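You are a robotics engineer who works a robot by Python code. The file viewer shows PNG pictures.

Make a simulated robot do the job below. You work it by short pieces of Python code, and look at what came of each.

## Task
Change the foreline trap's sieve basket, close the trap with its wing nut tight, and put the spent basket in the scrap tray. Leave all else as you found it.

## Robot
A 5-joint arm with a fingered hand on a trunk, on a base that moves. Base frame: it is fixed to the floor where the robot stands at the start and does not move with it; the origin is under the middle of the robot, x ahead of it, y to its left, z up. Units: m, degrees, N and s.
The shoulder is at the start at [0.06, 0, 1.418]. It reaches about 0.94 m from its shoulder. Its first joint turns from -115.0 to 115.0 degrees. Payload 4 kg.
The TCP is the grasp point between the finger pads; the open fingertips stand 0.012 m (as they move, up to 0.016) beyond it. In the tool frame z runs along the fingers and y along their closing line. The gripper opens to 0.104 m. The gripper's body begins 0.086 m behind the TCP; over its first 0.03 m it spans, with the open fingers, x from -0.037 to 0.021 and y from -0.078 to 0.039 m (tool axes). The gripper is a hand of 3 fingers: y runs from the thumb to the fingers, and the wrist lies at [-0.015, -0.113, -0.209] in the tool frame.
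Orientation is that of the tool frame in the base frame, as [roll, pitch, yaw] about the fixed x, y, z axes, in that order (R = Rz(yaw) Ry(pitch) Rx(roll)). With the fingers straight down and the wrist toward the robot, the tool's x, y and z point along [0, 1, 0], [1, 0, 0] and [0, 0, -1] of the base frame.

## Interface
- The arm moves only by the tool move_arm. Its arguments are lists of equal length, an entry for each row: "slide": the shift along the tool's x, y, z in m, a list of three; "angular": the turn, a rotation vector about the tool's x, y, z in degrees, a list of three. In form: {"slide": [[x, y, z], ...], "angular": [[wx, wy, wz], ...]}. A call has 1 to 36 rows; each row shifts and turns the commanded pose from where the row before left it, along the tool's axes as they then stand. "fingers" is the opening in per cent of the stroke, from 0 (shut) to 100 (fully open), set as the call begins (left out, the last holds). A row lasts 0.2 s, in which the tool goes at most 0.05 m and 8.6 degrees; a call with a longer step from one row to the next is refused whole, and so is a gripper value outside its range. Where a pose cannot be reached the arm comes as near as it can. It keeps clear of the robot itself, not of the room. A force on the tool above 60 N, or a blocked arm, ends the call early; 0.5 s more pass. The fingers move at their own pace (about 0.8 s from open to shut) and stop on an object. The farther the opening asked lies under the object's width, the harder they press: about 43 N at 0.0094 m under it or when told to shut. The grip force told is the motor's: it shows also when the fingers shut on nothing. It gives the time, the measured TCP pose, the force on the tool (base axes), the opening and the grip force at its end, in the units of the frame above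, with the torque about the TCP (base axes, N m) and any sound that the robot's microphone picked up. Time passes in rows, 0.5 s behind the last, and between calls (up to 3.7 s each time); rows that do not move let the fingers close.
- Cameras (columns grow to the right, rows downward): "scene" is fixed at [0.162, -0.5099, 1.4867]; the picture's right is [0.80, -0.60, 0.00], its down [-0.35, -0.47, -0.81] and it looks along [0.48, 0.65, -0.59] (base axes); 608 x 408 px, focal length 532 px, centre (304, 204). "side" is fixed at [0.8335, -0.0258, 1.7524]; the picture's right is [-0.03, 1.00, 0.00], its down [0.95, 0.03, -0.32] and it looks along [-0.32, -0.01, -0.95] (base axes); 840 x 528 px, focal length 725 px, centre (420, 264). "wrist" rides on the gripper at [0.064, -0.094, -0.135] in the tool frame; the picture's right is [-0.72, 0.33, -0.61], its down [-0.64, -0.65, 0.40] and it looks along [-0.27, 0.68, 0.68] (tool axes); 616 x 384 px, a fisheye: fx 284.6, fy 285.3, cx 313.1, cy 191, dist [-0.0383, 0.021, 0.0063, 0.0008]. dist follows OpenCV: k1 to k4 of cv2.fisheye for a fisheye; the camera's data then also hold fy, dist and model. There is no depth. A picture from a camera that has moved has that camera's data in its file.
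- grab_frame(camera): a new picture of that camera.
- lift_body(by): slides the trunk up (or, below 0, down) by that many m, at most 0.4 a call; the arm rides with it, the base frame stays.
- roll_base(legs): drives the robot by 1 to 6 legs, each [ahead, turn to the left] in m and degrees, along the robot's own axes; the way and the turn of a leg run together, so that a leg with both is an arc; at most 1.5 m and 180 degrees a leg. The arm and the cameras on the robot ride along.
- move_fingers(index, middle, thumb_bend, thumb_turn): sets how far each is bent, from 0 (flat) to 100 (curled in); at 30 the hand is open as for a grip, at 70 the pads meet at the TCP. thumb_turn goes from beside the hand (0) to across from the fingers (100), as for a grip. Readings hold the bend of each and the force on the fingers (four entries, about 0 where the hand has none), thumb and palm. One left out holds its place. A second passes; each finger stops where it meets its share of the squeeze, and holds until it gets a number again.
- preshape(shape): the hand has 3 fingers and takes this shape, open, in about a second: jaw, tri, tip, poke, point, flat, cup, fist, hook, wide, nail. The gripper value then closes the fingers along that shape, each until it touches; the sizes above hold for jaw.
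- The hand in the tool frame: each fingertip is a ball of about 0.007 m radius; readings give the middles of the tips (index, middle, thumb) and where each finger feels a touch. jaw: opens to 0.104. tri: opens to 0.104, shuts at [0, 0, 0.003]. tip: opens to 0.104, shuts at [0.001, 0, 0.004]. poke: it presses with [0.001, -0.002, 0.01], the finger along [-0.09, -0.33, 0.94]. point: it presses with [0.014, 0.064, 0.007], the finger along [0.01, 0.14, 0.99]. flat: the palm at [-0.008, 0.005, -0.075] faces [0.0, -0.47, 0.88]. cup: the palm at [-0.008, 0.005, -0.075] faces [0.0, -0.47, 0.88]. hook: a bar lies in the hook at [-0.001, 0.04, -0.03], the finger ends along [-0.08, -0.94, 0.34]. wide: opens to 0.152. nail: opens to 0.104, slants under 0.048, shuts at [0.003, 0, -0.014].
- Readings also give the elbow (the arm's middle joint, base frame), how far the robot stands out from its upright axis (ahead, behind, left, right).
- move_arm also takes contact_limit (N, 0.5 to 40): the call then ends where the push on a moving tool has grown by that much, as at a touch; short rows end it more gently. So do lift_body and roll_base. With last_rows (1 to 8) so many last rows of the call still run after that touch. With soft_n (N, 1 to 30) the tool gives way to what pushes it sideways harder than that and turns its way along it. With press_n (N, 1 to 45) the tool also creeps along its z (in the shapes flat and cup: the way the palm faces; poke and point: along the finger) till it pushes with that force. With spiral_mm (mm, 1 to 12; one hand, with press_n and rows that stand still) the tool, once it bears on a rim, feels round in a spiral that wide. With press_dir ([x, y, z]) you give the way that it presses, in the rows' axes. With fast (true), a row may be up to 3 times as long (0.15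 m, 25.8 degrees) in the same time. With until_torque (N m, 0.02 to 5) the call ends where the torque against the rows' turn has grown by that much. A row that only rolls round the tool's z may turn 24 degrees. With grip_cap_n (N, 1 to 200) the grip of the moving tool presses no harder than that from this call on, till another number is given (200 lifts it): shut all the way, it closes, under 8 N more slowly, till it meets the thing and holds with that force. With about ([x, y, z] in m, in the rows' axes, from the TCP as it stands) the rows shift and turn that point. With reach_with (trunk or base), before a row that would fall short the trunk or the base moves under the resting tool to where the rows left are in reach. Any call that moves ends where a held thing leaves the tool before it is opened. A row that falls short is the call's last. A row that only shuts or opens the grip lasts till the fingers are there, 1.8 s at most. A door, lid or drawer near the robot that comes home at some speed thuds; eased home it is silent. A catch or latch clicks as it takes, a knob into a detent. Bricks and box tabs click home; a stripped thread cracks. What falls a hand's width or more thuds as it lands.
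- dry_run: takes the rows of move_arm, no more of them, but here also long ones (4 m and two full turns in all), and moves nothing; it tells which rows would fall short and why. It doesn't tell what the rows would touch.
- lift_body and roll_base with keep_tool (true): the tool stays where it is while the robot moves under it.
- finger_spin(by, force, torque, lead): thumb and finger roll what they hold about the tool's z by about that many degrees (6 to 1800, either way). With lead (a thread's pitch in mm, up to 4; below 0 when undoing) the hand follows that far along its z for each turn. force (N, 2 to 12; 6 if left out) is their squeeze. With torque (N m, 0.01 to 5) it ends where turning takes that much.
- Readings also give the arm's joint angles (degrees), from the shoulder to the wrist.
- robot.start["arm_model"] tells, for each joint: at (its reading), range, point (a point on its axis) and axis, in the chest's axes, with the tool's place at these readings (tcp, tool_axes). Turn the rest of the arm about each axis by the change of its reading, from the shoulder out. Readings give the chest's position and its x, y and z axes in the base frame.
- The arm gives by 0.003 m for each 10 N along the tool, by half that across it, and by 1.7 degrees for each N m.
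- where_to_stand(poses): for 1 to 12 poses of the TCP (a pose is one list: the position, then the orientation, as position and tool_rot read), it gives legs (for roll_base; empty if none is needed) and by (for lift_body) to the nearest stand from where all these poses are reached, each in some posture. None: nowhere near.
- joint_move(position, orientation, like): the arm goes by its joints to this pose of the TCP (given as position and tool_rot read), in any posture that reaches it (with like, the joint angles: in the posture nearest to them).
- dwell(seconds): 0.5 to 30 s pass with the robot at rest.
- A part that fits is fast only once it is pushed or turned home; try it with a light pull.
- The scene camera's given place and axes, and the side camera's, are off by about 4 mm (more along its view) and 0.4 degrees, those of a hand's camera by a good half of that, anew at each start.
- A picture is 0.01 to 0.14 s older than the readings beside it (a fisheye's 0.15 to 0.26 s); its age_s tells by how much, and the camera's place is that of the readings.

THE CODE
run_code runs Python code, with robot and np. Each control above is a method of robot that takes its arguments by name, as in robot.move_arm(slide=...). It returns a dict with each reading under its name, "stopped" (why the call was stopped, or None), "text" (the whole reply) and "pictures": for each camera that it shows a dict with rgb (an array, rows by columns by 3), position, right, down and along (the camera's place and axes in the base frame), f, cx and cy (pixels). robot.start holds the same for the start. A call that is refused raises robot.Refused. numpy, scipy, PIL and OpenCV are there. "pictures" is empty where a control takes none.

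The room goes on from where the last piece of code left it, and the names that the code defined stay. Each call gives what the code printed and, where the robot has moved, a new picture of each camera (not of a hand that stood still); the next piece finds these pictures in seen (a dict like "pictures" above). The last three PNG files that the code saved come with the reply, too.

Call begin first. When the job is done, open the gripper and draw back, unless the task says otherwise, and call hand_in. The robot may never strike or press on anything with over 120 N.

Request:
begin()

```text
The code runs in /workdir/runs/start0.
t: 0.0
position: [0.3094, -0.1382, 0.9568]
tool_rot: [151.8, -2.9, 56.5]
wrist_force: [0.1, -0.1, -0.4]
ft_torque: [0.01, 0.01, 0.03]
opening: 0.1034
grasp_force: 0.1
shape: jaw
bend: [30.0, 30.0, 30.0, 97.0]
finger forces: [0.1, 0.0, 0.0, 0.0, 0.0, 0.0]
fingertips: [[0.0054, 0.0589, 0.0027], [-0.0104, 0.0594, 0.0045], [0.0001, -0.059, 0.0019]]
joint angles: [32.2, 96.5, 0.0, 133.4, 0.0, -115.2, 3.1]
elbow: [0.3405, -0.1762, 1.3434]
trunk travel left (down, up): [-0.931, 0.059]
robot x, y, heading: [-0.0009, -0.001, 0.2]
stands out: [0.426, 0.286, 0.326, 0.326]
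chest position: [-0.0003, 0.0009, 1.4188]
chest axes: [[1.0, 0.0, 0.0], [0.0, 1.0, 0.0], [0.0, 0.0, 1.0]]
at 0 s; pictures: scene, wrist, side
```

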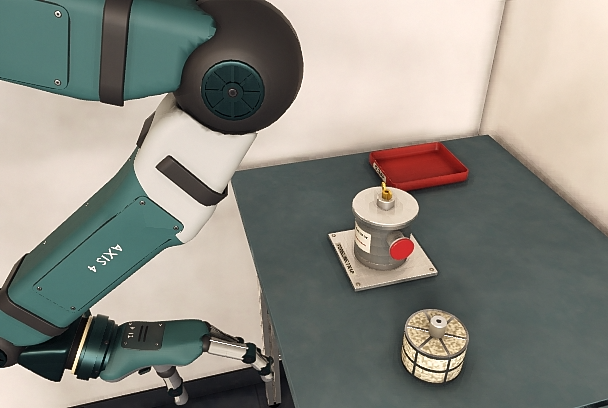

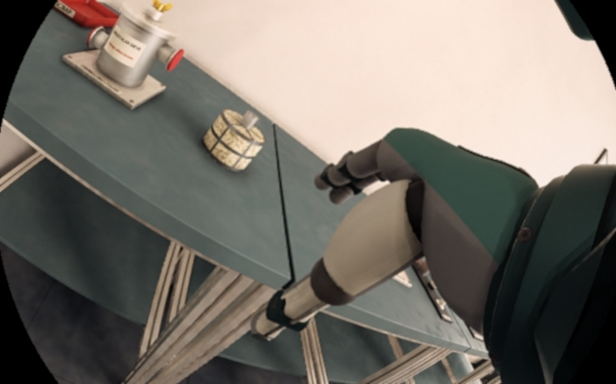

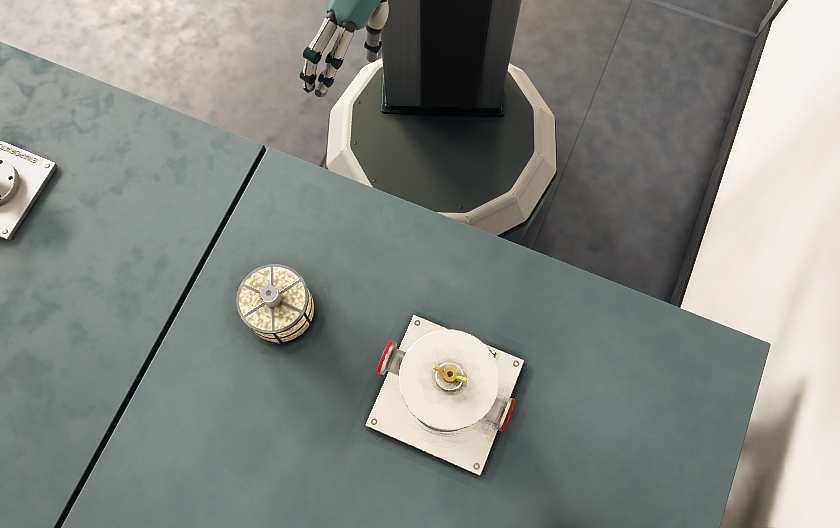

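```python
from PIL import Image
import cv2
s=robot.start
for k,v in s.items():
    if k!='pictures': print(k,':',v)
for c,p in s['pictures'].items():
    print(c,{k:v for k,v in p.items() if k!='rgb'})
def crop(p,box,sc,name):
    im=Image.fromarray(p['rgb']).crop(box)
    im=im.resize((int(im.width*sc),int(im.height*sc)),Image.BICUBIC); im.save(name)
P=s['pictures']
crop(P['scene'],(310,130,490,400),4,'a.png')
crop(P['side'],(220,240,540,490),4,'b.png')
crop(P['wrist'],(40,0,300,190),4,'c.png')
```

```text
stopped : None
text : t: 0.0
position: [0.3094, -0.1382, 0.9568]
tool_rot: [151.8, -2.9, 56.5]
wrist_force: [0.1, -0.1, -0.4]
ft_torque: [0.01, 0.01, 0.03]
opening: 0.1034
grasp_force: 0.1
shape: jaw
bend: [30.0, 30.0, 30.0, 97.0]
finger forces: [0.1, 0.0, 0.0, 0.0, 0.0, 0.0]
fingertips: [[0.0054, 0.0589, 0.0027], [-0.0104, 0.0594, 0.0045], [0.0001, -0.059, 0.0019]]
joint angles: [32.2, 96.5, 0.0, 133.4, 0.0, -115.2, 3.1]
elbow: [0.3405, -0.1762, 1.3434]
trunk travel left (down, up): [-0.931, 0.059]
robot x, y, heading: [-0.0009, -0.001, 0.2]
stands out: [0.426, 0.286, 0.326, 0.326]
chest position: [-0.0003, 0.0009, 1.4188]
chest axes: [[1.0, 0.0, 0.0], [0.0, 1.0, 0.0], [0.0, 0.0, 1.0]]
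t : 0.0
position : [0.3094, -0.1382, 0.9568]
tool_rot : [151.8, -2.9, 56.5]
wrist_force : [0.1, -0.1, -0.4]
ft_torque : [0.01, 0.01, 0.03]
opening : 0.1034
grasp_force : 0.1
shape : jaw
bend : [30.0, 30.0, 30.0, 97.0]
finger forces : [0.1, 0.0, 0.0, 0.0, 0.0, 0.0]
fingertips : [[0.0054, 0.0589, 0.0027], [-0.0104, 0.0594, 0.0045], [0.0001, -0.059, 0.0019]]
joint angles : [32.2, 96.5, 0.0, 133.4, 0.0, -115.2, 3.1]
elbow : [0.3405, -0.1762, 1.3434]
trunk travel left (down, up) : [-0.931, 0.059]
robot x, y, heading : [-0.0009, -0.001, 0.2]
stands out : [0.426, 0.286, 0.326, 0.326]
chest position : [-0.0003, 0.0009, 1.4188]
chest axes : [[1.0, 0.0, 0.0], [0.0, 1.0, 0.0], [0.0, 0.0, 1.0]]
arm_model : {'at': [32.23, 96.53, 0.0, 133.4, 0.0, -115.17, 3.1], 'range': [[-112.0, 112.0], [-18.0, 155.0], [0.0, 0.0], [2.0, 147.0], [0.0, 0.0], [-115.0, 115.0], [-172.0, 172.0]], 'point': [[0.06, 0.0, -0.0999], [0.06, 0.0, 0.0001], [0.1455, -0.054, -0.0115], [0.3416, -0.1776, -0.0757], [0.2885, -0.1441, -0.1773], [0.1324, -0.0457, -0.3325], [0.1861, -0.0796, -0.3619]], 'axis': [[0.0, 0.0, -1.0], [0.5334, 0.8459, 0.0], [0.0, 0.0, 0.0], [0.5334, 0.8459, 0.0], [0.0, 0.0, 0.0], [0.5334, 0.8459, 0.0], [0.7681, -0.4843, -0.4189]], 'slides': [False, False, False, False, False, False, False], 'tcp': [0.31, -0.1376, -0.4624], 'tool_axes': [[0.5518, 0.8326, 0.0491], [0.7217, -0.5062, 0.4721], [0.4179, -0.225, -0.8802]]}
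scene {'position': array([ 0.162 , -0.5099,  1.4867]), 'right': array([ 0.8014, -0.5981,  0.    ]), 'down': array([-0.352 , -0.4717, -0.8085]), 'along': array([ 0.4836,  0.6479, -0.5886]), 'f': 531.7, 'cx': 304.0, 'cy': 204.0, 'age_s': 0.098}
wrist {'position': array([ 0.2213, -0.005 ,  1.0354]), 'right': array([-0.4177, -0.6261,  0.6585]), 'down': array([-0.6557, -0.2941, -0.6955]), 'along': array([ 0.629 , -0.7222, -0.2876]), 'f': 284.6, 'cx': 313.1, 'cy': 191.0, 'fy': 285.3, 'dist': array([-0.0383,  0.021 ,  0.0063,  0.0008]), 'model': 'fisheye', 'age_s': 0.24}
side {'position': array([ 0.8335, -0.0258,  1.7524]), 'right': array([-0.0306,  0.9995,  0.    ]), 'down': array([ 0.9484,  0.029 , -0.3159]), 'along': array([-0.3157, -0.0097, -0.9488]), 'f': 725.3, 'cx': 420.0, 'cy': 264.0, 'age_s': 0.086}
at 0 s; pictures: a.png, b.png, c.png
```

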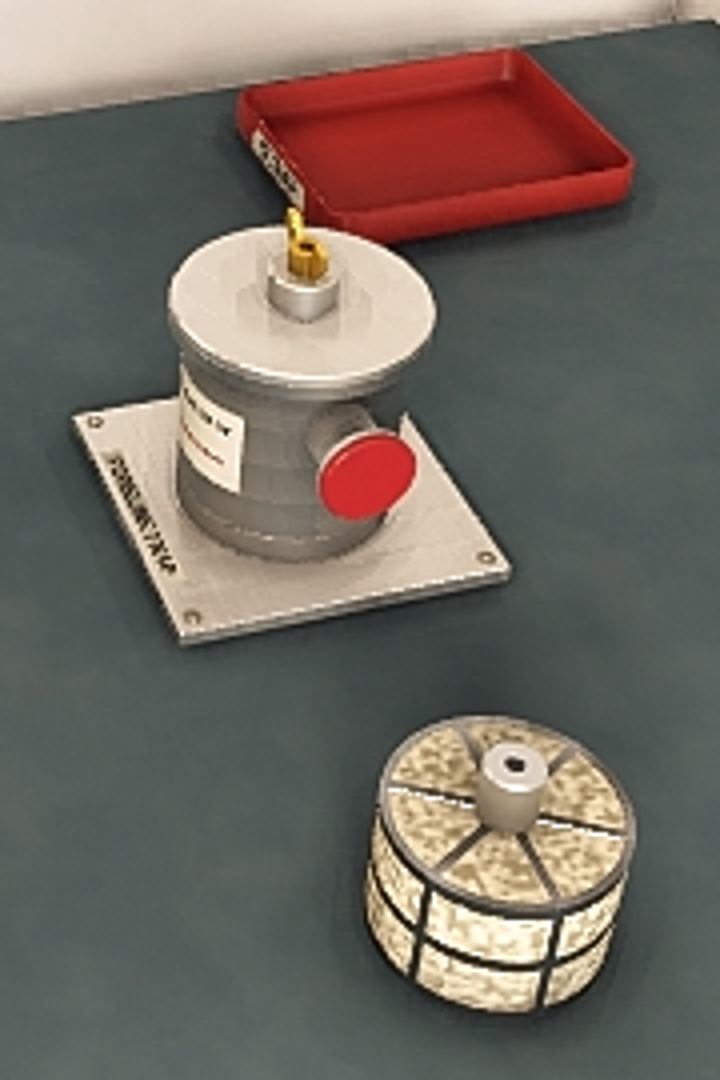

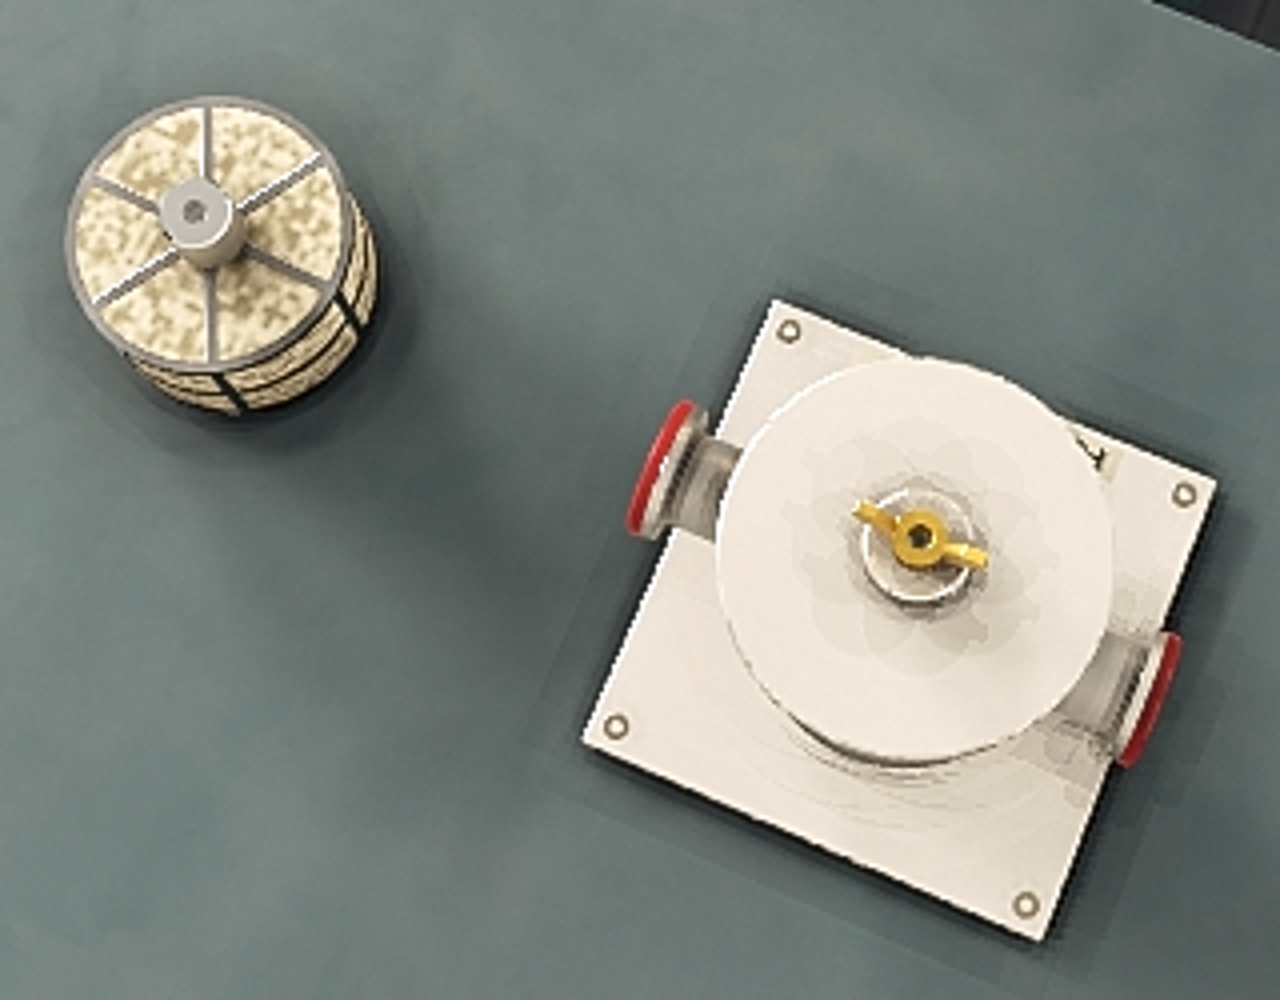

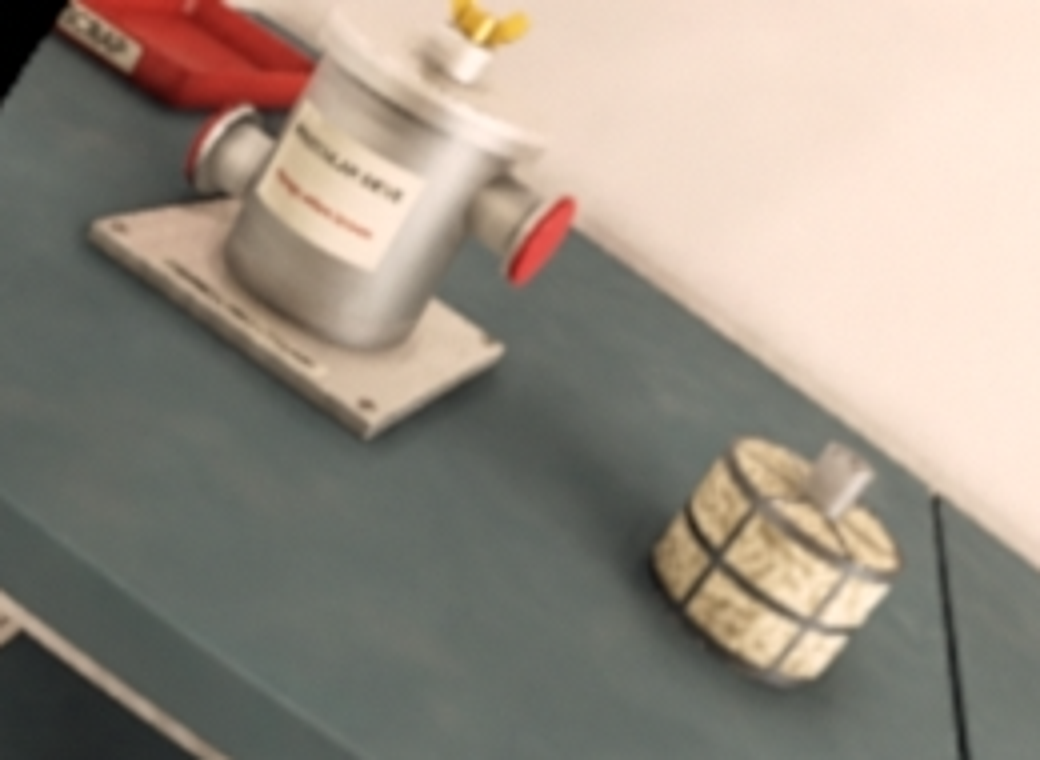

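```python
from scipy.spatial.transform import Rotation as Rot
np.set_printoptions(precision=4,suppress=True)
def ray(p,u,v):
    if p.get('model')=='fisheye':
        K=np.array([[p['f'],0,p['cx']],[0,p['fy'],p['cy']],[0,0,1.]])
        x,y=cv2.fisheye.undistortPoints(np.array([[[u,v]]],float),K,np.array(p['dist'],float))[0,0]
    else:
        x,y=(u-p['cx'])/p['f'],(v-p['cy'])/p['f']
    d=x*np.array(p['right'])+y*np.array(p['down'])+np.array(p['along'])
    return np.array(p['position']),d/np.linalg.norm(d)
def proj(p,X):
    X=np.atleast_2d(X)-np.array(p['position'])
    c=np.stack([X@p['right'],X@p['down'],X@p['along']],1)
    if p.get('model')=='fisheye':
        r=np.hypot(c[:,0],c[:,1]); th=np.arctan2(r,c[:,2]); k=p['dist']
        td=th*(1+k[0]*th**2+k[1]*th**4+k[2]*th**6+k[3]*th**8)
        return np.stack([p['cx']+p['f']*td*c[:,0]/r,p['cy']+p['fy']*td*c[:,1]/r],1)
    return np.stack([p['cx']+p['f']*c[:,0]/c[:,2],p['cy']+p['f']*c[:,1]/c[:,2]],1)
def tri(*obs):
    A=np.zeros((3,3));b=np.zeros(3);rs=[]
    for p,u,v in obs:
        o,d=ray(p,u,v);M=np.eye(3)-np.outer(d,d);A+=M;b+=M@o;rs.append((o,M))
    X=np.linalg.solve(A,b)
    return X,[round(float(np.linalg.norm(M@(X-o))),4) for o,M in rs]
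def onz(p,u,v,z):
    o,d=ray(p,u,v);return o+d*(z-o[2])/d[2]
S,D,W=P['scene'],P['side'],P['wrist']
sc=lambda x,y:(S,310+x/4-.5+.125,130+y/4-.5+.125)
sd=lambda x,y:(D,220+x/4-.5+.125,240+y/4-.5+.125)
wr=lambda x,y:(W,40+x/4-.5+.125,y/4-.5+.125)
print('nut top',tri(sc(307,247),sd(920,538)))
print('hub top',tri(sc(515,765),sd(194,210)))
print('screw1',tri(sc(192,617),sd(789,331)),tri(sc(192,617),sd(789,331),wr(367,405)))
print('screw2',tri(sc(95,422),sd(1184,494)),tri(sc(95,422),sd(1184,494),wr(120,228)))
print('screw3',tri(sc(486,558),sd(616,727)))
print('lid c',tri(sc(302,303),sd(915,557)))
print('basket top c',tri(sc(508,810),sd(209,235)))
print('table corner',tri((S,232,172),(D,770,343)))
print('redcap',tri(sc(368,476),sd(655,465),wr(542,242)))
```

```text
nut top (array([ 0.7039, -0.0033,  0.9832]), [0.0062, 0.0062])
hub top (array([ 0.6029, -0.218 ,  0.9272]), [0.0061, 0.0061])
screw1 (array([ 0.6164, -0.0417,  0.8514]), [0.0066, 0.0066]) (array([ 0.6167, -0.0425,  0.8573]), [0.0077, 0.0067, 0.0035])
screw2 (array([0.6654, 0.0831, 0.8517]), [0.007, 0.007]) (array([0.6654, 0.0815, 0.8575]), [0.0079, 0.0071, 0.0031])
screw3 (array([ 0.7419, -0.0911,  0.8515]), [0.007, 0.007])
lid c (array([ 0.7042, -0.0036,  0.9544]), [0.0063, 0.0063])
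basket top c (array([ 0.604 , -0.2182,  0.9035]), [0.0063, 0.0063])
table corner (array([0.631 , 0.405 , 0.8438]), [0.0103, 0.0103])
redcap (array([ 0.6744, -0.0777,  0.9274]), [0.0065, 0.0055, 0.0024])
at 0 s; pictures: none, as the robot has not moved
```

```python
last=dict(robot.start)
def Rof(r): return Rot.from_euler('xyz',r['tool_rot'],degrees=True).as_matrix()
def show(r,full=False):
    global last
    last=r
    if full: print(r['text']); return r
    print('t',r['t'],'pos',r['position'],'rot',r['tool_rot'],'F',r['wrist_force'],'T',r['ft_torque'],'open',r['opening'],'g',r['grasp_force'],'ff',r['finger forces'],'STOP:',r['stopped'])
    known=('t:','position','tool_rot','wrist_force','ft_torque','opening','grasp_force','shape','bend','finger forces','fingertips','joint angles','elbow','trunk travel','robot x','stands out','chest')
    for l in r['text'].split('\n'):
        if l.strip() and not l.startswith(known): print('   >',l)
    return r
def shoulder():
    c=np.array(last['chest position']);A=np.array(last['chest axes'])
    return c+0.06*A[0]
def Rdown(p,tilt=0):
    sh=shoulder();d=np.array(p[:2])-sh[:2];r=np.linalg.norm(d)
    psi=np.arctan2(d[1],d[0])-np.arcsin(0.015/r)
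    y=np.array([np.cos(psi),np.sin(psi),0]);z=np.array([0,0,-1.]);x=np.cross(y,z)
    R=np.stack([x,y,z],1)
    return R@Rot.from_rotvec([np.radians(tilt),0,0]).as_matrix()
def rows_for(poses,p0=None,R0=None):
    p=np.array(last['position']) if p0 is None else p0;R=Rof(last) if R0 is None else R0
    sl=[];an=[]
    for q,Q in poses:
        sl.append((R.T@(q-p)).tolist());an.append(np.degrees(Rot.from_matrix(R.T@Q).as_rotvec()).tolist());p,R=q,Q
    return sl,an
def path(target,tilt=0,step=0.03,Rt=None,astep=6):
    p0=np.array(last['position']);R0=Rof(last);t=np.array(target,float)
    R1=Rdown(t,tilt) if Rt is None else Rt
    e0=Rot.from_matrix(Rdown(p0).T@R0);e1=Rot.from_matrix(Rdown(t).T@R1)
    ang=np.degrees(Rot.from_matrix(R0.T@R1).magnitude())
    n=int(max(1,np.ceil(np.linalg.norm(t-p0)/step),np.ceil(ang/astep)))
    de=(e0.inv()*e1).as_rotvec()
    out=[]
    for i in range(1,n+1):
        q=p0+(t-p0)*i/n
        out.append((q,Rdown(q)@(e0*Rot.from_rotvec(de*i/n)).as_matrix()))
    return out
def go(target,tilt=0,step=0.03,Rt=None,**kw):
    sl,an=rows_for(path(target,tilt,step,Rt))
    assert len(sl)<=36,len(sl)
    return show(robot.move_arm(slide=sl,angular=an,**kw))
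print(onz(S,420,168,0.85),[onz(S,u,v,0.87) for u,v in [(370,153),(440,142),(468,170),(395,184)]])
print([onz(D,u,v,0.845) for u,v in [(265,148),(770,343),(720,527),(60,527)]],onz(S,487,135,0.845))
sl,an=rows_for(path([0.42,-0.10,1.12]))
print(len(sl),robot.dry_run(slide=sl,angular=an)['text'])
for t in ([0.70,0,0.98],[0.70,0,1.15],[0.6,-0.218,0.92],[0.85,0.2,0.93],[0.85,0.2,1.05]):
    print(t,robot.where_to_stand(poses=[list(t)+Rot.from_matrix(Rdown(t)).as_euler('xyz',degrees=True).tolist()])['text'])
```

```text
[0.9757 0.1453 0.85  ] [array([0.9064, 0.2369, 0.87  ]), array([1.0723, 0.1762, 0.87  ]), array([1.0273, 0.057 , 0.87  ]), array([0.8625, 0.1124, 0.87  ])]
[array([ 0.368 , -0.2561,  0.845 ]), array([0.6238, 0.4133, 0.845 ]), array([0.8468, 0.3277, 0.845 ]), array([ 0.8705, -0.4484,  0.845 ])] [1.2301 0.1578 0.845 ]
7 would fall short: row 4, 5, 6, 7 (row 4: joint 3 at its end (1 is at the shoulder); short by 0.029 m and 5.0 degrees; another posture of the arm reaches the last pose; with reach_with the robot looks for a place from which the rows are in reach)
fingertips at the last pose, as now bent (base frame): [[0.478, -0.111, 1.116], [0.473, -0.128, 1.115], [0.365, -0.081, 1.117]]
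[0.7, 0, 0.98] legs: []
by: -0.1
[0.7, 0, 1.15] legs: []
by: 0.0
[0.6, -0.218, 0.92] legs: []
by: 0.0
[0.85, 0.2, 0.93] legs: [[0.0, 14.0], [0.3092, 0.0], [0.0, -14.0]]
by: 0.0
[0.85, 0.2, 1.05] legs: [[0.0, 14.0], [0.3092, 0.0], [0.0, -14.0]]
by: 0.0
at 0 s; pictures: scene, wrist, side
```

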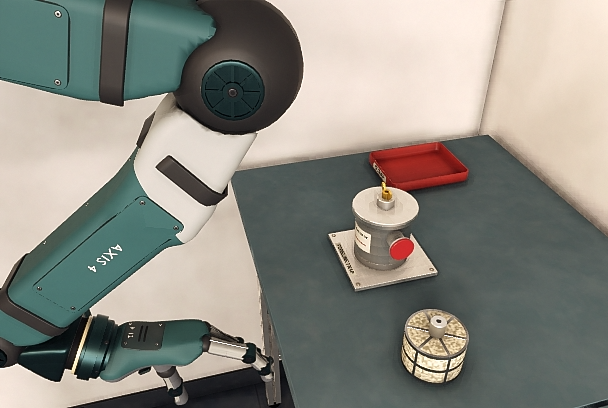

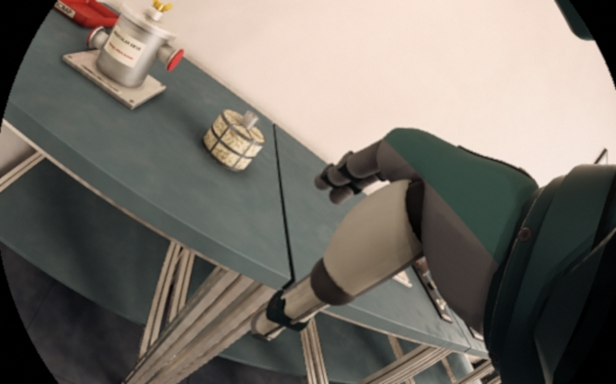

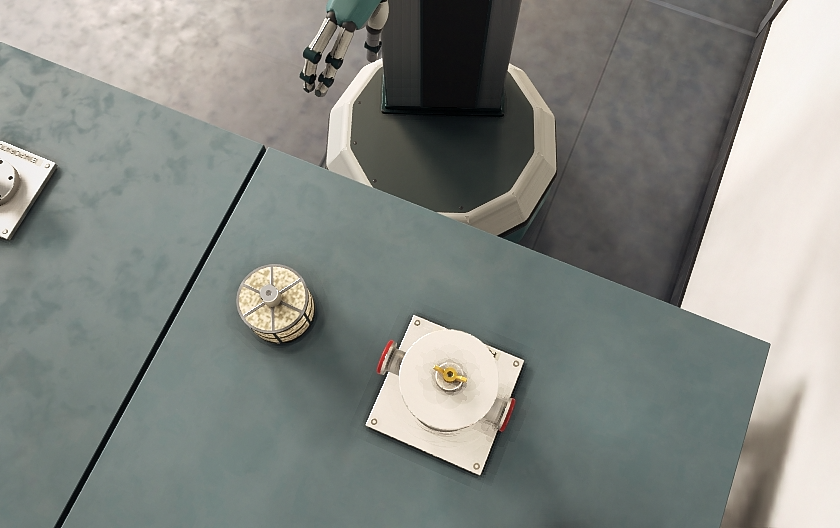

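```python
sl,an=rows_for(path([0.55,-0.08,1.07],step=0.02))
d=robot.dry_run(slide=sl,angular=an);print(len(sl),d['text'])
if 'would fall short' not in d['text'] or 'no row' in d['text']:
    r=go([0.55,-0.08,1.07],step=0.02);print(r['text'])
```

```text
14 every row is in reach
fingertips at the last pose, as now bent (base frame): [[0.609, -0.085, 1.066], [0.606, -0.102, 1.065], [0.493, -0.068, 1.067]]
t 3.3 pos [0.5497, -0.081, 1.07] rot [-179.8, 0.2, 79.2] F [-0.2, -0.2, -0.1] T [0.01, 0.0, 0.01] open 0.1039 g 0.0 ff [0.0, 0.0, 0.0, 0.0, 0.0, 0.0] STOP: None
   > joints allow a turn about the tool's z of: [0.0, 0.0]
t: 3.3
position: [0.5497, -0.081, 1.07]
tool_rot: [-179.8, 0.2, 79.2]
wrist_force: [-0.2, -0.2, -0.1]
ft_torque: [0.01, 0.0, 0.01]
opening: 0.1039
grasp_force: 0.0
shape: jaw
bend: [30.0, 30.0, 30.0, 97.0]
finger forces: [0.0, 0.0, 0.0, 0.0, 0.0, 0.0]
fingertips: [[0.0054, 0.0589, 0.0027], [-0.0104, 0.0594, 0.0045], [0.0001, -0.059, 0.0019]]
joint angles: [11.0, 47.7, 0.0, 120.8, 0.0, -25.3, -0.2]
elbow: [0.3335, -0.0519, 1.6184]
joints allow a turn about the tool's z of: [0.0, 0.0]
trunk travel left (down, up): [-0.931, 0.059]
robot x, y, heading: [-0.0009, -0.001, 0.2]
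stands out: [0.625, 0.286, 0.326, 0.326]
chest position: [-0.0002, 0.0009, 1.4188]
chest axes: [[1.0, 0.0, 0.0], [0.0, 1.0, 0.0], [0.0, 0.0, 1.0]]
at 3 s; pictures: scene, wrist, side
```

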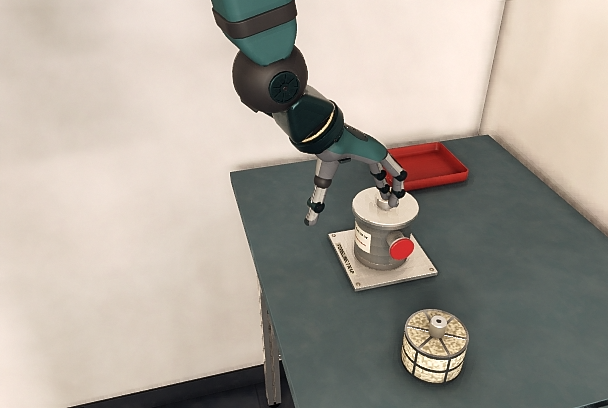

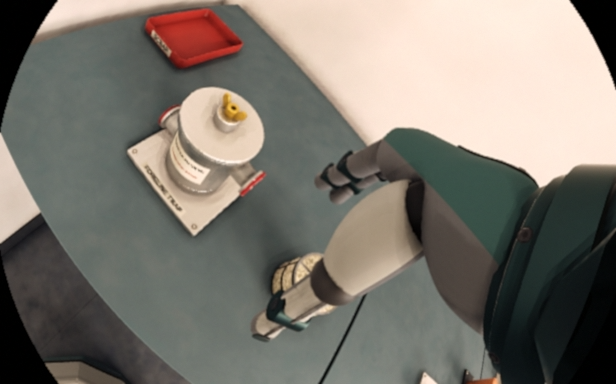

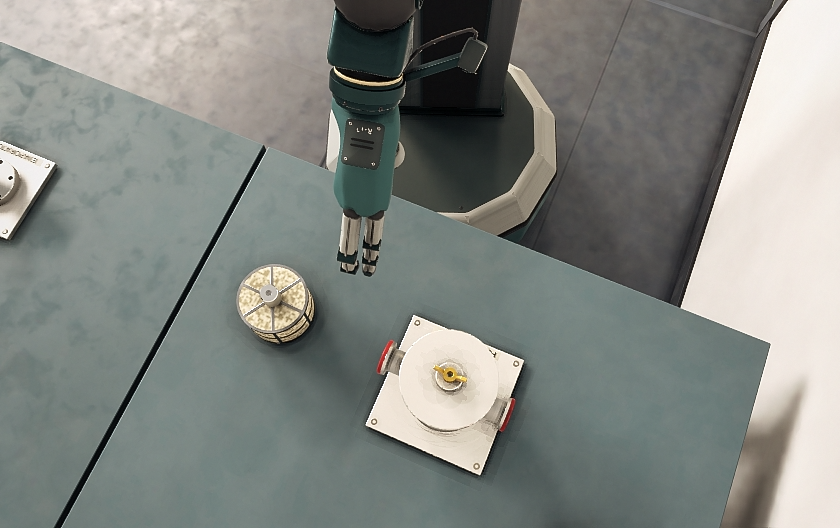

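```python
views=[]
def snap(tag):
    out={}
    for c in ('wrist','scene','side'):
        out[c]=robot.grab_frame(camera=c)['pictures'][c]
    out['r']={k:v for k,v in last.items() if k!='pictures'};out['tag']=tag
    views.append(out);return out
v=snap('v0')
go([0.56,0.0,0.99]);v=snap('v1')
go([0.60,0.0,1.05]);go([0.70,-0.003,1.04]);v=snap('v2')
crop(views[1]['wrist'],(100,0,400,260),4,'a.png')
crop(views[2]['wrist'],(150,100,450,384),4,'b.png')
crop(views[0]['wrist'],(100,60,300,260),5,'c.png')
```

```text
t 4.7 pos [0.563, 0.0012, 0.9866] rot [179.9, -0.3, 87.9] F [-0.4, -0.2, -0.6] T [0.02, 0.0, 0.01] open 0.1039 g 0.0 ff [0.0, 0.0, 0.1, 0.0, 0.0, 0.0] STOP: None
   > joints allow a turn about the tool's z of: [0.0, 0.0]
t 5.8 pos [0.5981, 0.0025, 1.0517] rot [179.8, -0.2, 88.3] F [-0.4, 0.0, -0.2] T [0.02, 0.02, -0.01] open 0.1039 g 0.0 ff [0.1, 0.1, 0.1, 0.0, 0.1, 0.1] STOP: None
   > joints allow a turn about the tool's z of: [0.0, 0.0]
t 7.0 pos [0.7012, -0.0069, 1.042] rot [-179.9, 0.1, 88.3] F [0.4, -0.7, -0.7] T [0.03, 0.01, 0.01] open 0.1039 g 0.1 ff [0.0, 0.0, 0.1, 0.0, 0.0, 0.1] STOP: None
   > joints allow a turn about the tool's z of: [0.0, 0.0]
at 7 s; pictures: scene, wrist, side, a.png, b.png, c.png
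```

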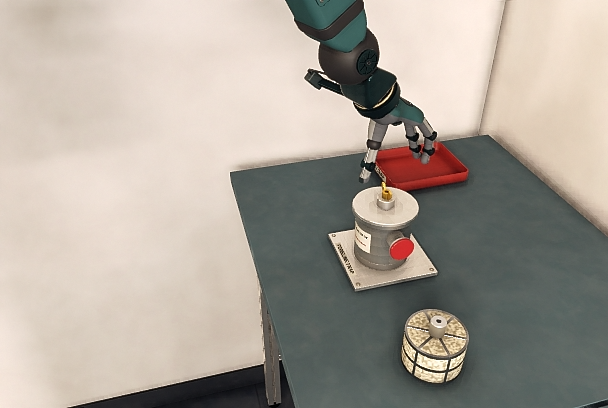

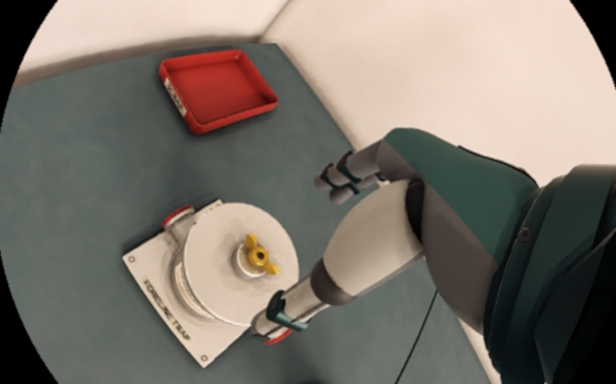

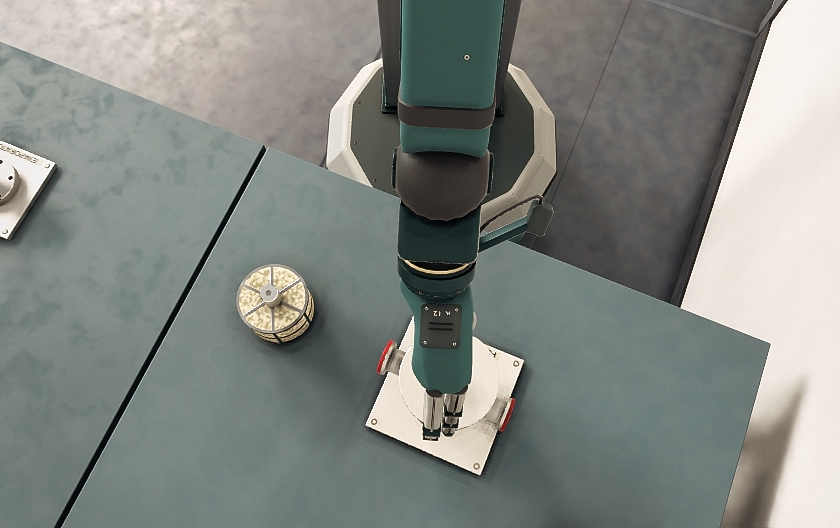

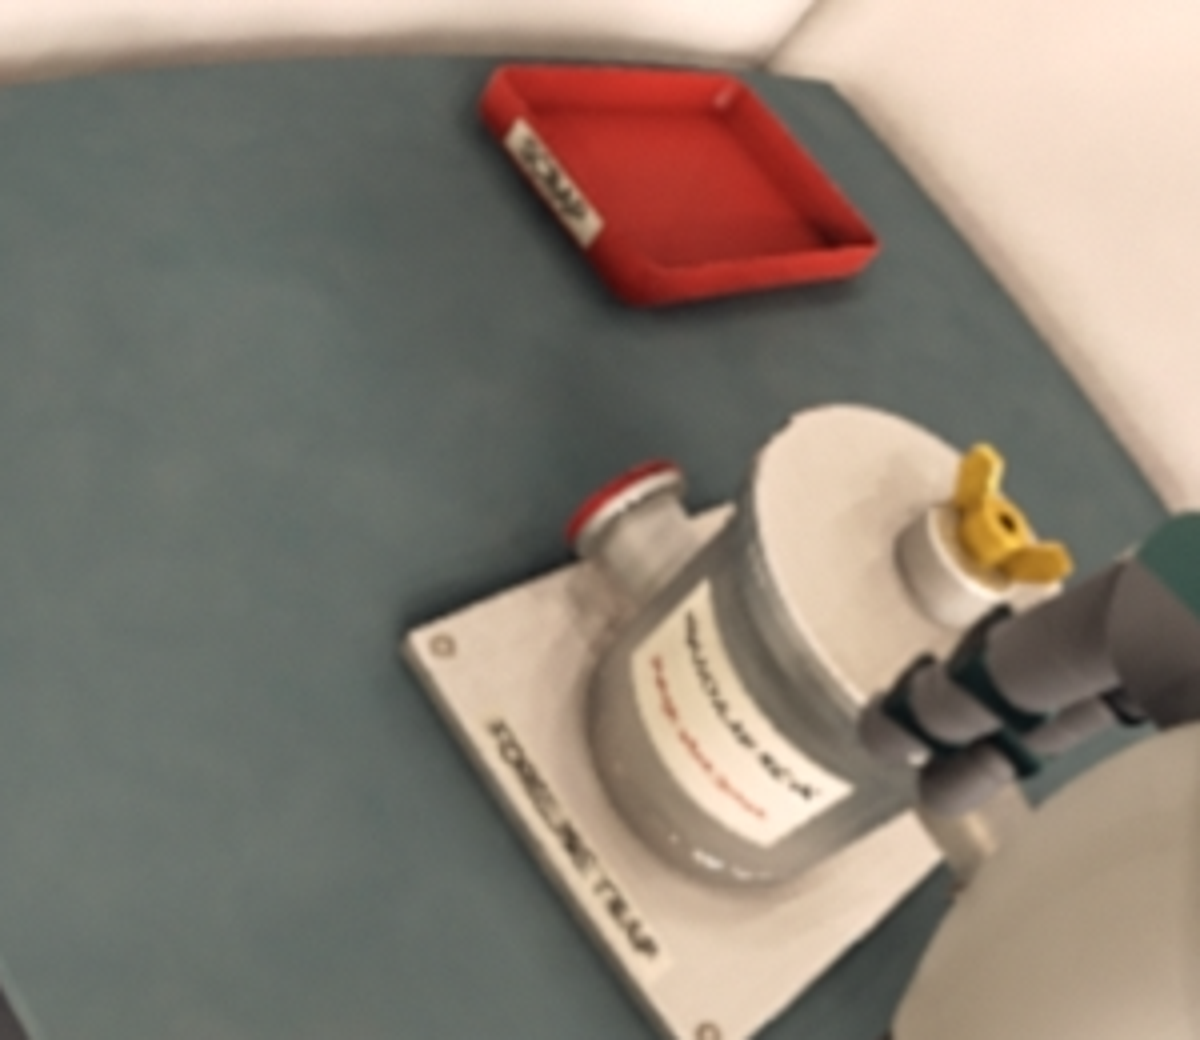

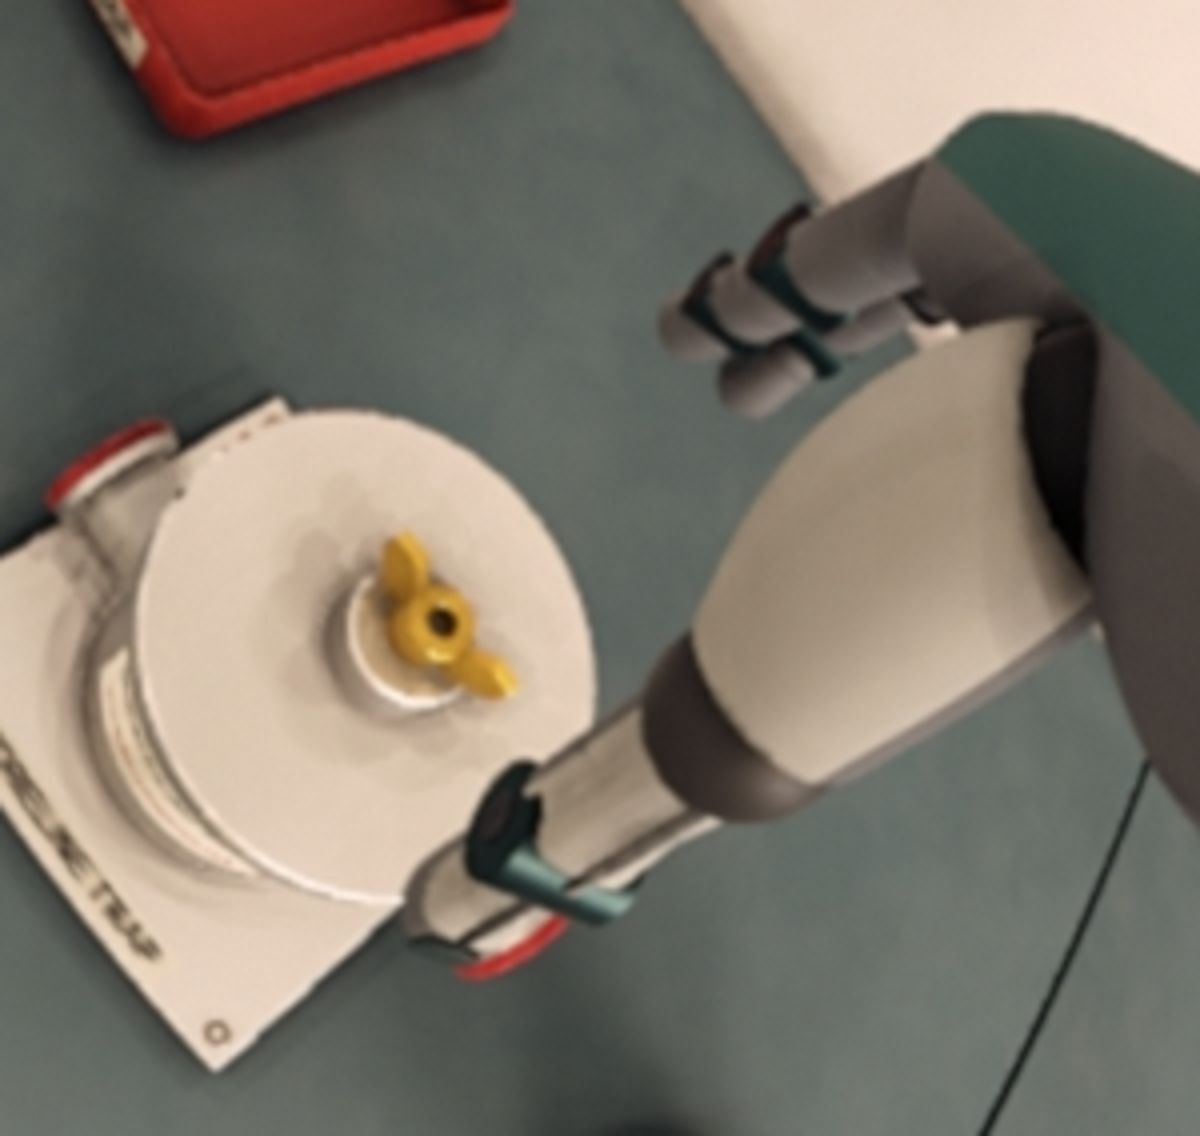

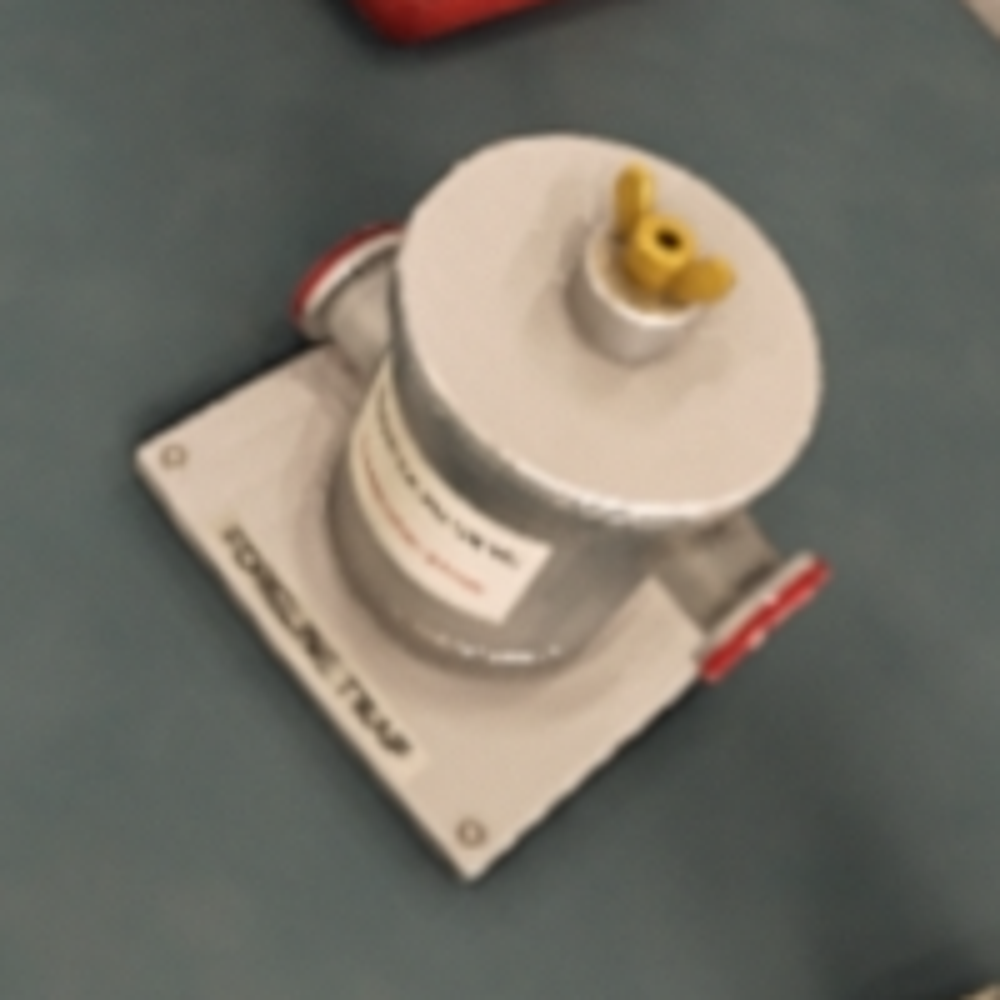

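```python
def settle(t=0.5,quiet=False):
    global last
    r=robot.dwell(seconds=t)
    if quiet: last=r; return r
    return show(r)
_show=show
def show(r,full=False):
    global last
    last=r
    if full: print(r['text']); return r
    print('t',r['t'],'pos',r['position'],'rot',r['tool_rot'],'F',r['wrist_force'],'T',r['ft_torque'],'open',r['opening'],'g',r['grasp_force'],'ff',r['finger forces'],'STOP:',r['stopped'])
    known=('t:','position','tool_rot','wrist_force','ft_torque','opening','grasp_force','shape','bend','finger forces','fingertips','joint angles','elbow','trunk travel','robot x','stands out','chest','joints allow')
    for l in r['text'].split('\n'):
        if l.strip() and not l.startswith(known): print('   >',l)
    return r
def gos(*a,**k):
    r=go(*a,**k);return settle()
settle()
views=[]
v=snap('A')
print(v['wrist']['position'],v['wrist']['age_s'])
gos([0.62,-0.07,1.02]);snap('B')
gos([0.66,0.06,1.03]);snap('C')
gos([0.58,-0.20,1.00]);snap('D')
gos([0.54,-0.14,1.04],tilt=-25);snap('E')
gos([0.70,-0.08,1.08],tilt=20);snap('F')
ims=[Image.fromarray(v['wrist']['rgb']) for v in views]
m=Image.new('RGB',(616*2,384*3))
for i,im in enumerate(ims): m.paste(im,((i%2)*616,(i//2)*384))
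m.save('a.png')
```

```text
t 7.5 pos [0.7009, -0.0069, 1.0421] rot [-180.0, 0.0, 88.3] F [0.2, 0.0, 0.5] T [0.03, -0.01, -0.01] open 0.1039 g 0.1 ff [0.0, 0.0, 0.1, 0.0, 0.0, 0.0] STOP: None
   > mean force: [0.08, 0.01, -0.15]
[0.6088 0.0611 1.1785] 0.222
t 8.6 pos [0.6206, -0.0658, 1.0172] rot [-180.0, -0.2, 81.4] F [1.0, -0.3, 0.7] T [-0.03, -0.02, 0.01] open 0.1039 g 0.0 ff [0.1, 0.1, 0.2, 0.0, 0.0, 0.1] STOP: None
t 9.1 pos [0.6217, -0.0678, 1.0164] rot [-180.0, -0.1, 81.3] F [0.4, -1.0, 0.0] T [0.0, -0.01, -0.02] open 0.1039 g 0.0 ff [0.0, 0.1, 0.1, 0.0, 0.0, 0.0] STOP: None
   > mean force: [0.38, 0.0, 0.17]
t 10.5 pos [0.656, 0.0596, 1.0308] rot [-179.7, 0.3, 94.5] F [1.1, 0.3, -0.3] T [-0.03, -0.02, 0.03] open 0.1039 g 0.1 ff [0.0, 0.1, 0.0, 0.0, 0.0, 0.0] STOP: None
t 11.0 pos [0.656, 0.0598, 1.031] rot [-179.8, 0.2, 94.4] F [1.2, -0.4, 0.6] T [0.01, 0.02, 0.02] open 0.1039 g 0.1 ff [0.1, 0.1, 0.0, 0.0, 0.0, 0.0] STOP: None
   > mean force: [-0.41, 0.25, 0.05]
t 13.5 pos [0.5822, -0.2008, 1.0] rot [179.8, 0.0, 67.5] F [0.2, -0.2, 0.8] T [-0.01, -0.03, -0.02] open 0.1039 g 0.1 ff [0.1, 0.0, 0.1, 0.0, 0.0, 0.0] STOP: None
t 14.0 pos [0.5822, -0.2011, 1.001] rot [179.9, 0.1, 67.4] F [0.3, -0.5, 0.6] T [-0.02, 0.02, -0.01] open 0.1039 g 0.0 ff [0.0, 0.0, 0.0, 0.0, 0.0, 0.0] STOP: None
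   > mean force: [0.11, -0.12, 0.42]
t 15.5 pos [0.5372, -0.1392, 1.039] rot [155.1, 0.0, 72.0] F [-0.2, 0.4, -0.9] T [-0.01, 0.0, -0.01] open 0.1039 g 0.0 ff [0.0, 0.0, 0.0, 0.1, 0.0, 0.1] STOP: None
t 16.0 pos [0.5375, -0.1389, 1.0392] rot [154.8, 0.0, 72.1] F [0.2, -0.1, 0.3] T [-0.03, 0.04, -0.02] open 0.1039 g 0.0 ff [0.0, 0.0, 0.0, 0.0, 0.0, 0.0] STOP: None
   > mean force: [0.09, 0.07, 0.42]
t 18.1 pos [0.7002, -0.0809, 1.0803] rot [-159.6, 0.0, 81.6] F [-0.3, 1.2, 0.7] T [0.0, -0.02, -0.02] open 0.1039 g 0.0 ff [0.1, 0.0, 0.0, 0.1, 0.0, 0.0] STOP: None
t 18.6 pos [0.7, -0.081, 1.0801] rot [-159.7, 0.0, 81.5] F [0.1, 0.2, 0.6] T [0.0, -0.03, -0.02] open 0.1039 g 0.1 ff [0.0, 0.1, 0.0, 0.0, 0.0, 0.0] STOP: None
   > mean force: [-0.08, 0.12, -0.1]
at 19 s; pictures: scene, wrist, side, a.png
```

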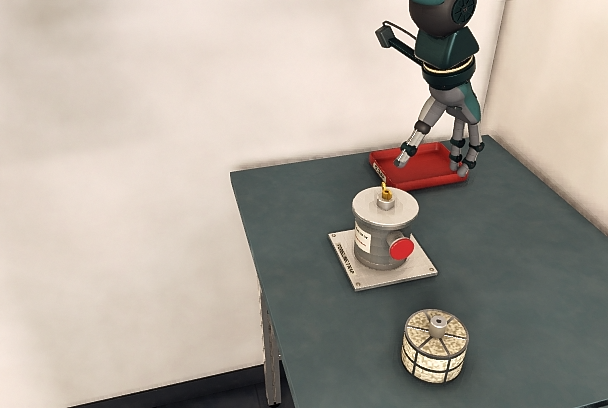

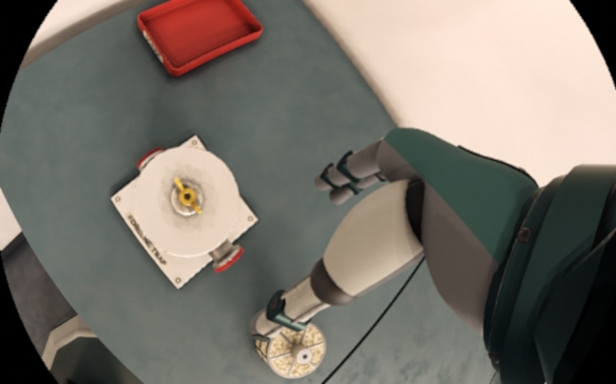

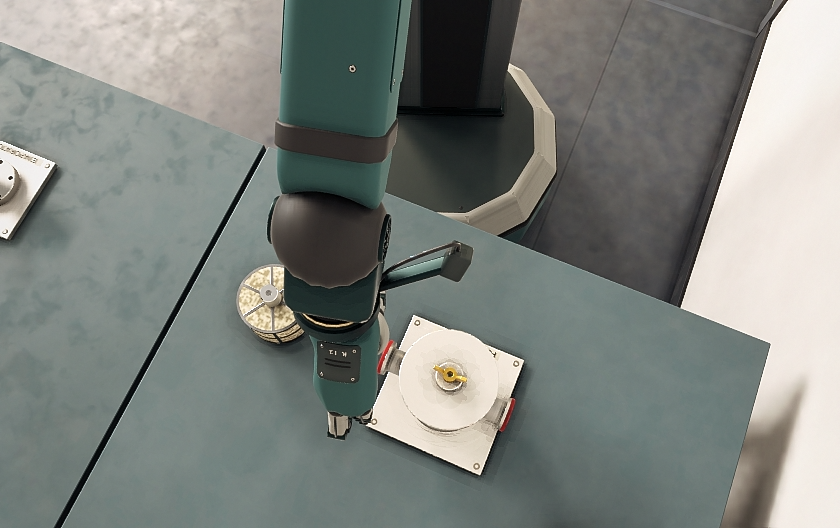

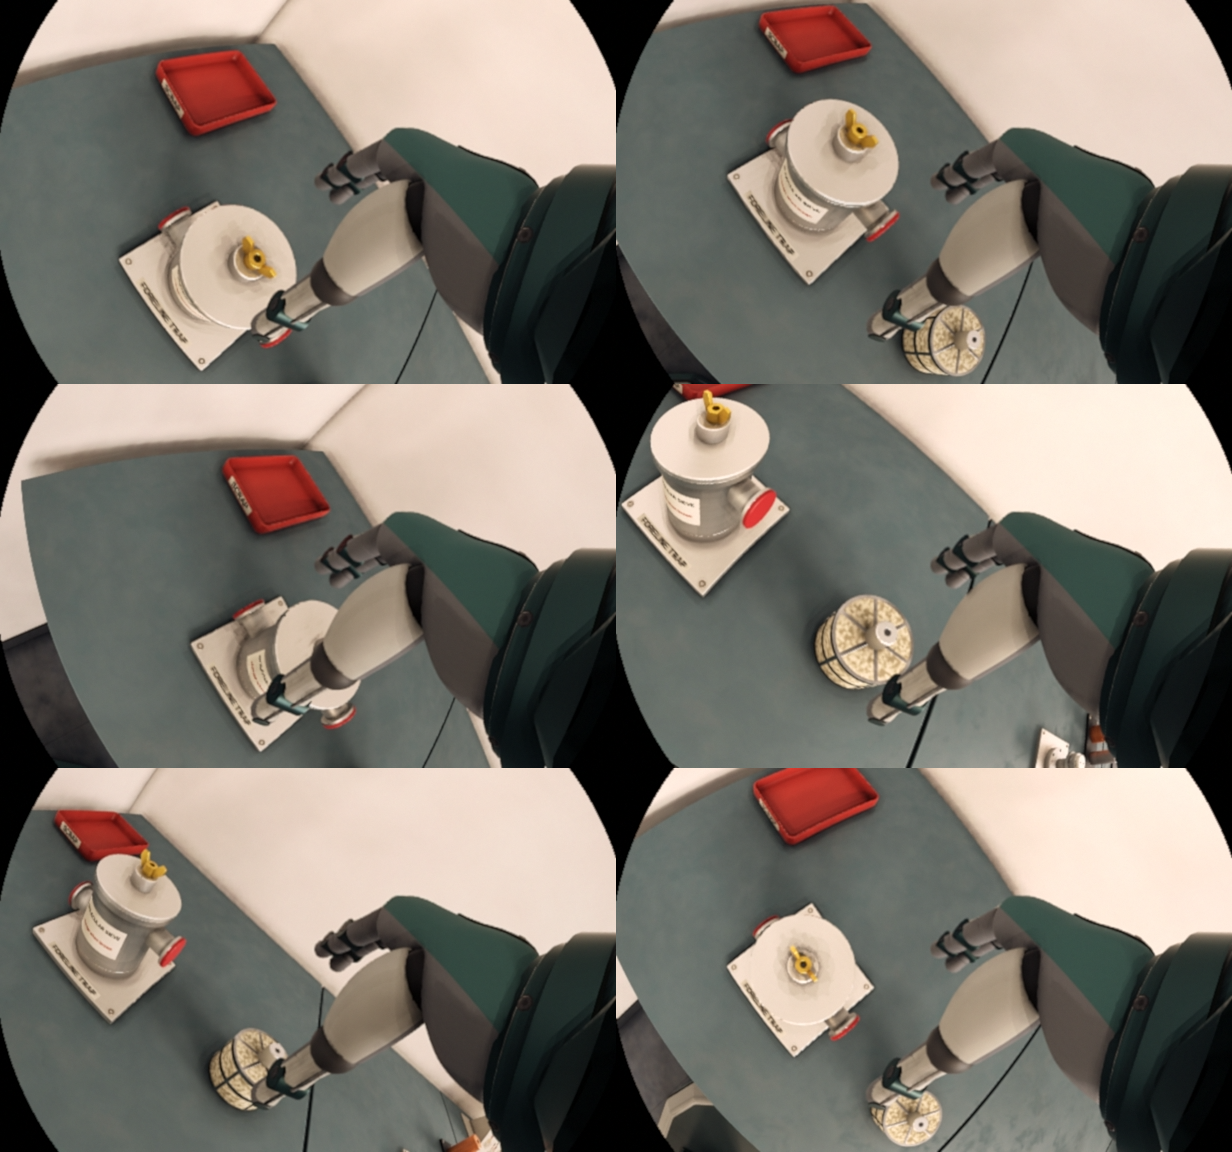

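```python
V={v['tag']:v for v in views}
obs=[('A','nut',257,258),('A','s2',128,261),('A','s1',201,361),
('B','nut',859-616,130),('B','s2',736-616,176),('B','s1',809-616,273),('B','hub',974-616,339),
('C','s2',198,645-384),('C','s1',261,742-384),('C','s4',281,605-384),
('D','nut',718-616,408-384),('D','s2',630-616,504-384),('D','s1',702-616,583-384),('D','s3',781-616,509-384),('D','hub',887-616,632-384),
('E','nut',153,866-768),('E','s2',42,930-768),('E','s1',111,1012-768),('E','hub',277,1052-768),
('F','nut',803-616,965-768),('F','s2',734-616,967-768),('F','s1',794-616,1048-768),('F','s3',866-616,987-768),('F','s4',811-616,911-768),('F','hub',920-616,1125-768),
('scene','nut',386.4,191.4),('scene','s1',357.6,283.9),('scene','s2',333.4,235.1),('scene','s3',431.1,269.1),('scene','hub',438.4,320.9),
('side','nut',449.6,374.1),('side','s1',416.9,322.4),('side','s2',515.6,363.1),('side','s3',373.6,421.4),('side','s4',476.2,465.9),('side','hub',268.1,292.1)]
def pic(t): return S if t=='scene' else D if t=='side' else V[t]['wrist']
def refine(p,u,v,rad=3.2):
    g=p['rgb'].astype(float)[:,:,:2].mean(2)
    for _ in range(6):
        x0,y0=int(round(u)),int(round(v));R=6
        yy,xx=np.mgrid[y0-R:y0+R+1,x0-R:x0+R+1];pt=g[y0-R:y0+R+1,x0-R:x0+R+1]
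        d=np.hypot(xx-u,yy-v);bg=np.median(pt[(d>rad-0.5)&(d<rad+1)])
        w=np.clip(bg-pt,0,None)*np.clip(rad+0.5-d,0,1)
        u,v=(w*xx).sum()/w.sum(),(w*yy).sum()/w.sum()
    return u,v
obs2=[];m=Image.new('RGB',(9*140,4*140))
for i,(t,n,u,v) in enumerate(obs):
    rad=4.2 if n[0]=='s' else 3.2
    if t in('scene','side'): rad=3.5 if n[0]=='s' else 2.6
    a,b=refine(pic(t),u,v,rad);obs2.append((t,n,a,b))
    x0,y0=int(round(a))-7,int(round(b))-7
    im=np.array(Image.fromarray(pic(t)['rgb']).crop((x0,y0,x0+14,y0+14)).resize((140,140),Image.BICUBIC))
    cv2.drawMarker(im,(int((a-x0+.5)*10),int((b-y0+.5)*10)),(0,255,0),cv2.MARKER_CROSS,14,1)
    cv2.putText(im,t+' '+n,(2,12),0,0.45,(255,0,0),1)
    m.paste(Image.fromarray(im),((i%9)*140,(i//9)*140))
m.save('a.png')
```

```text
at 19 s; pictures: a.png
```

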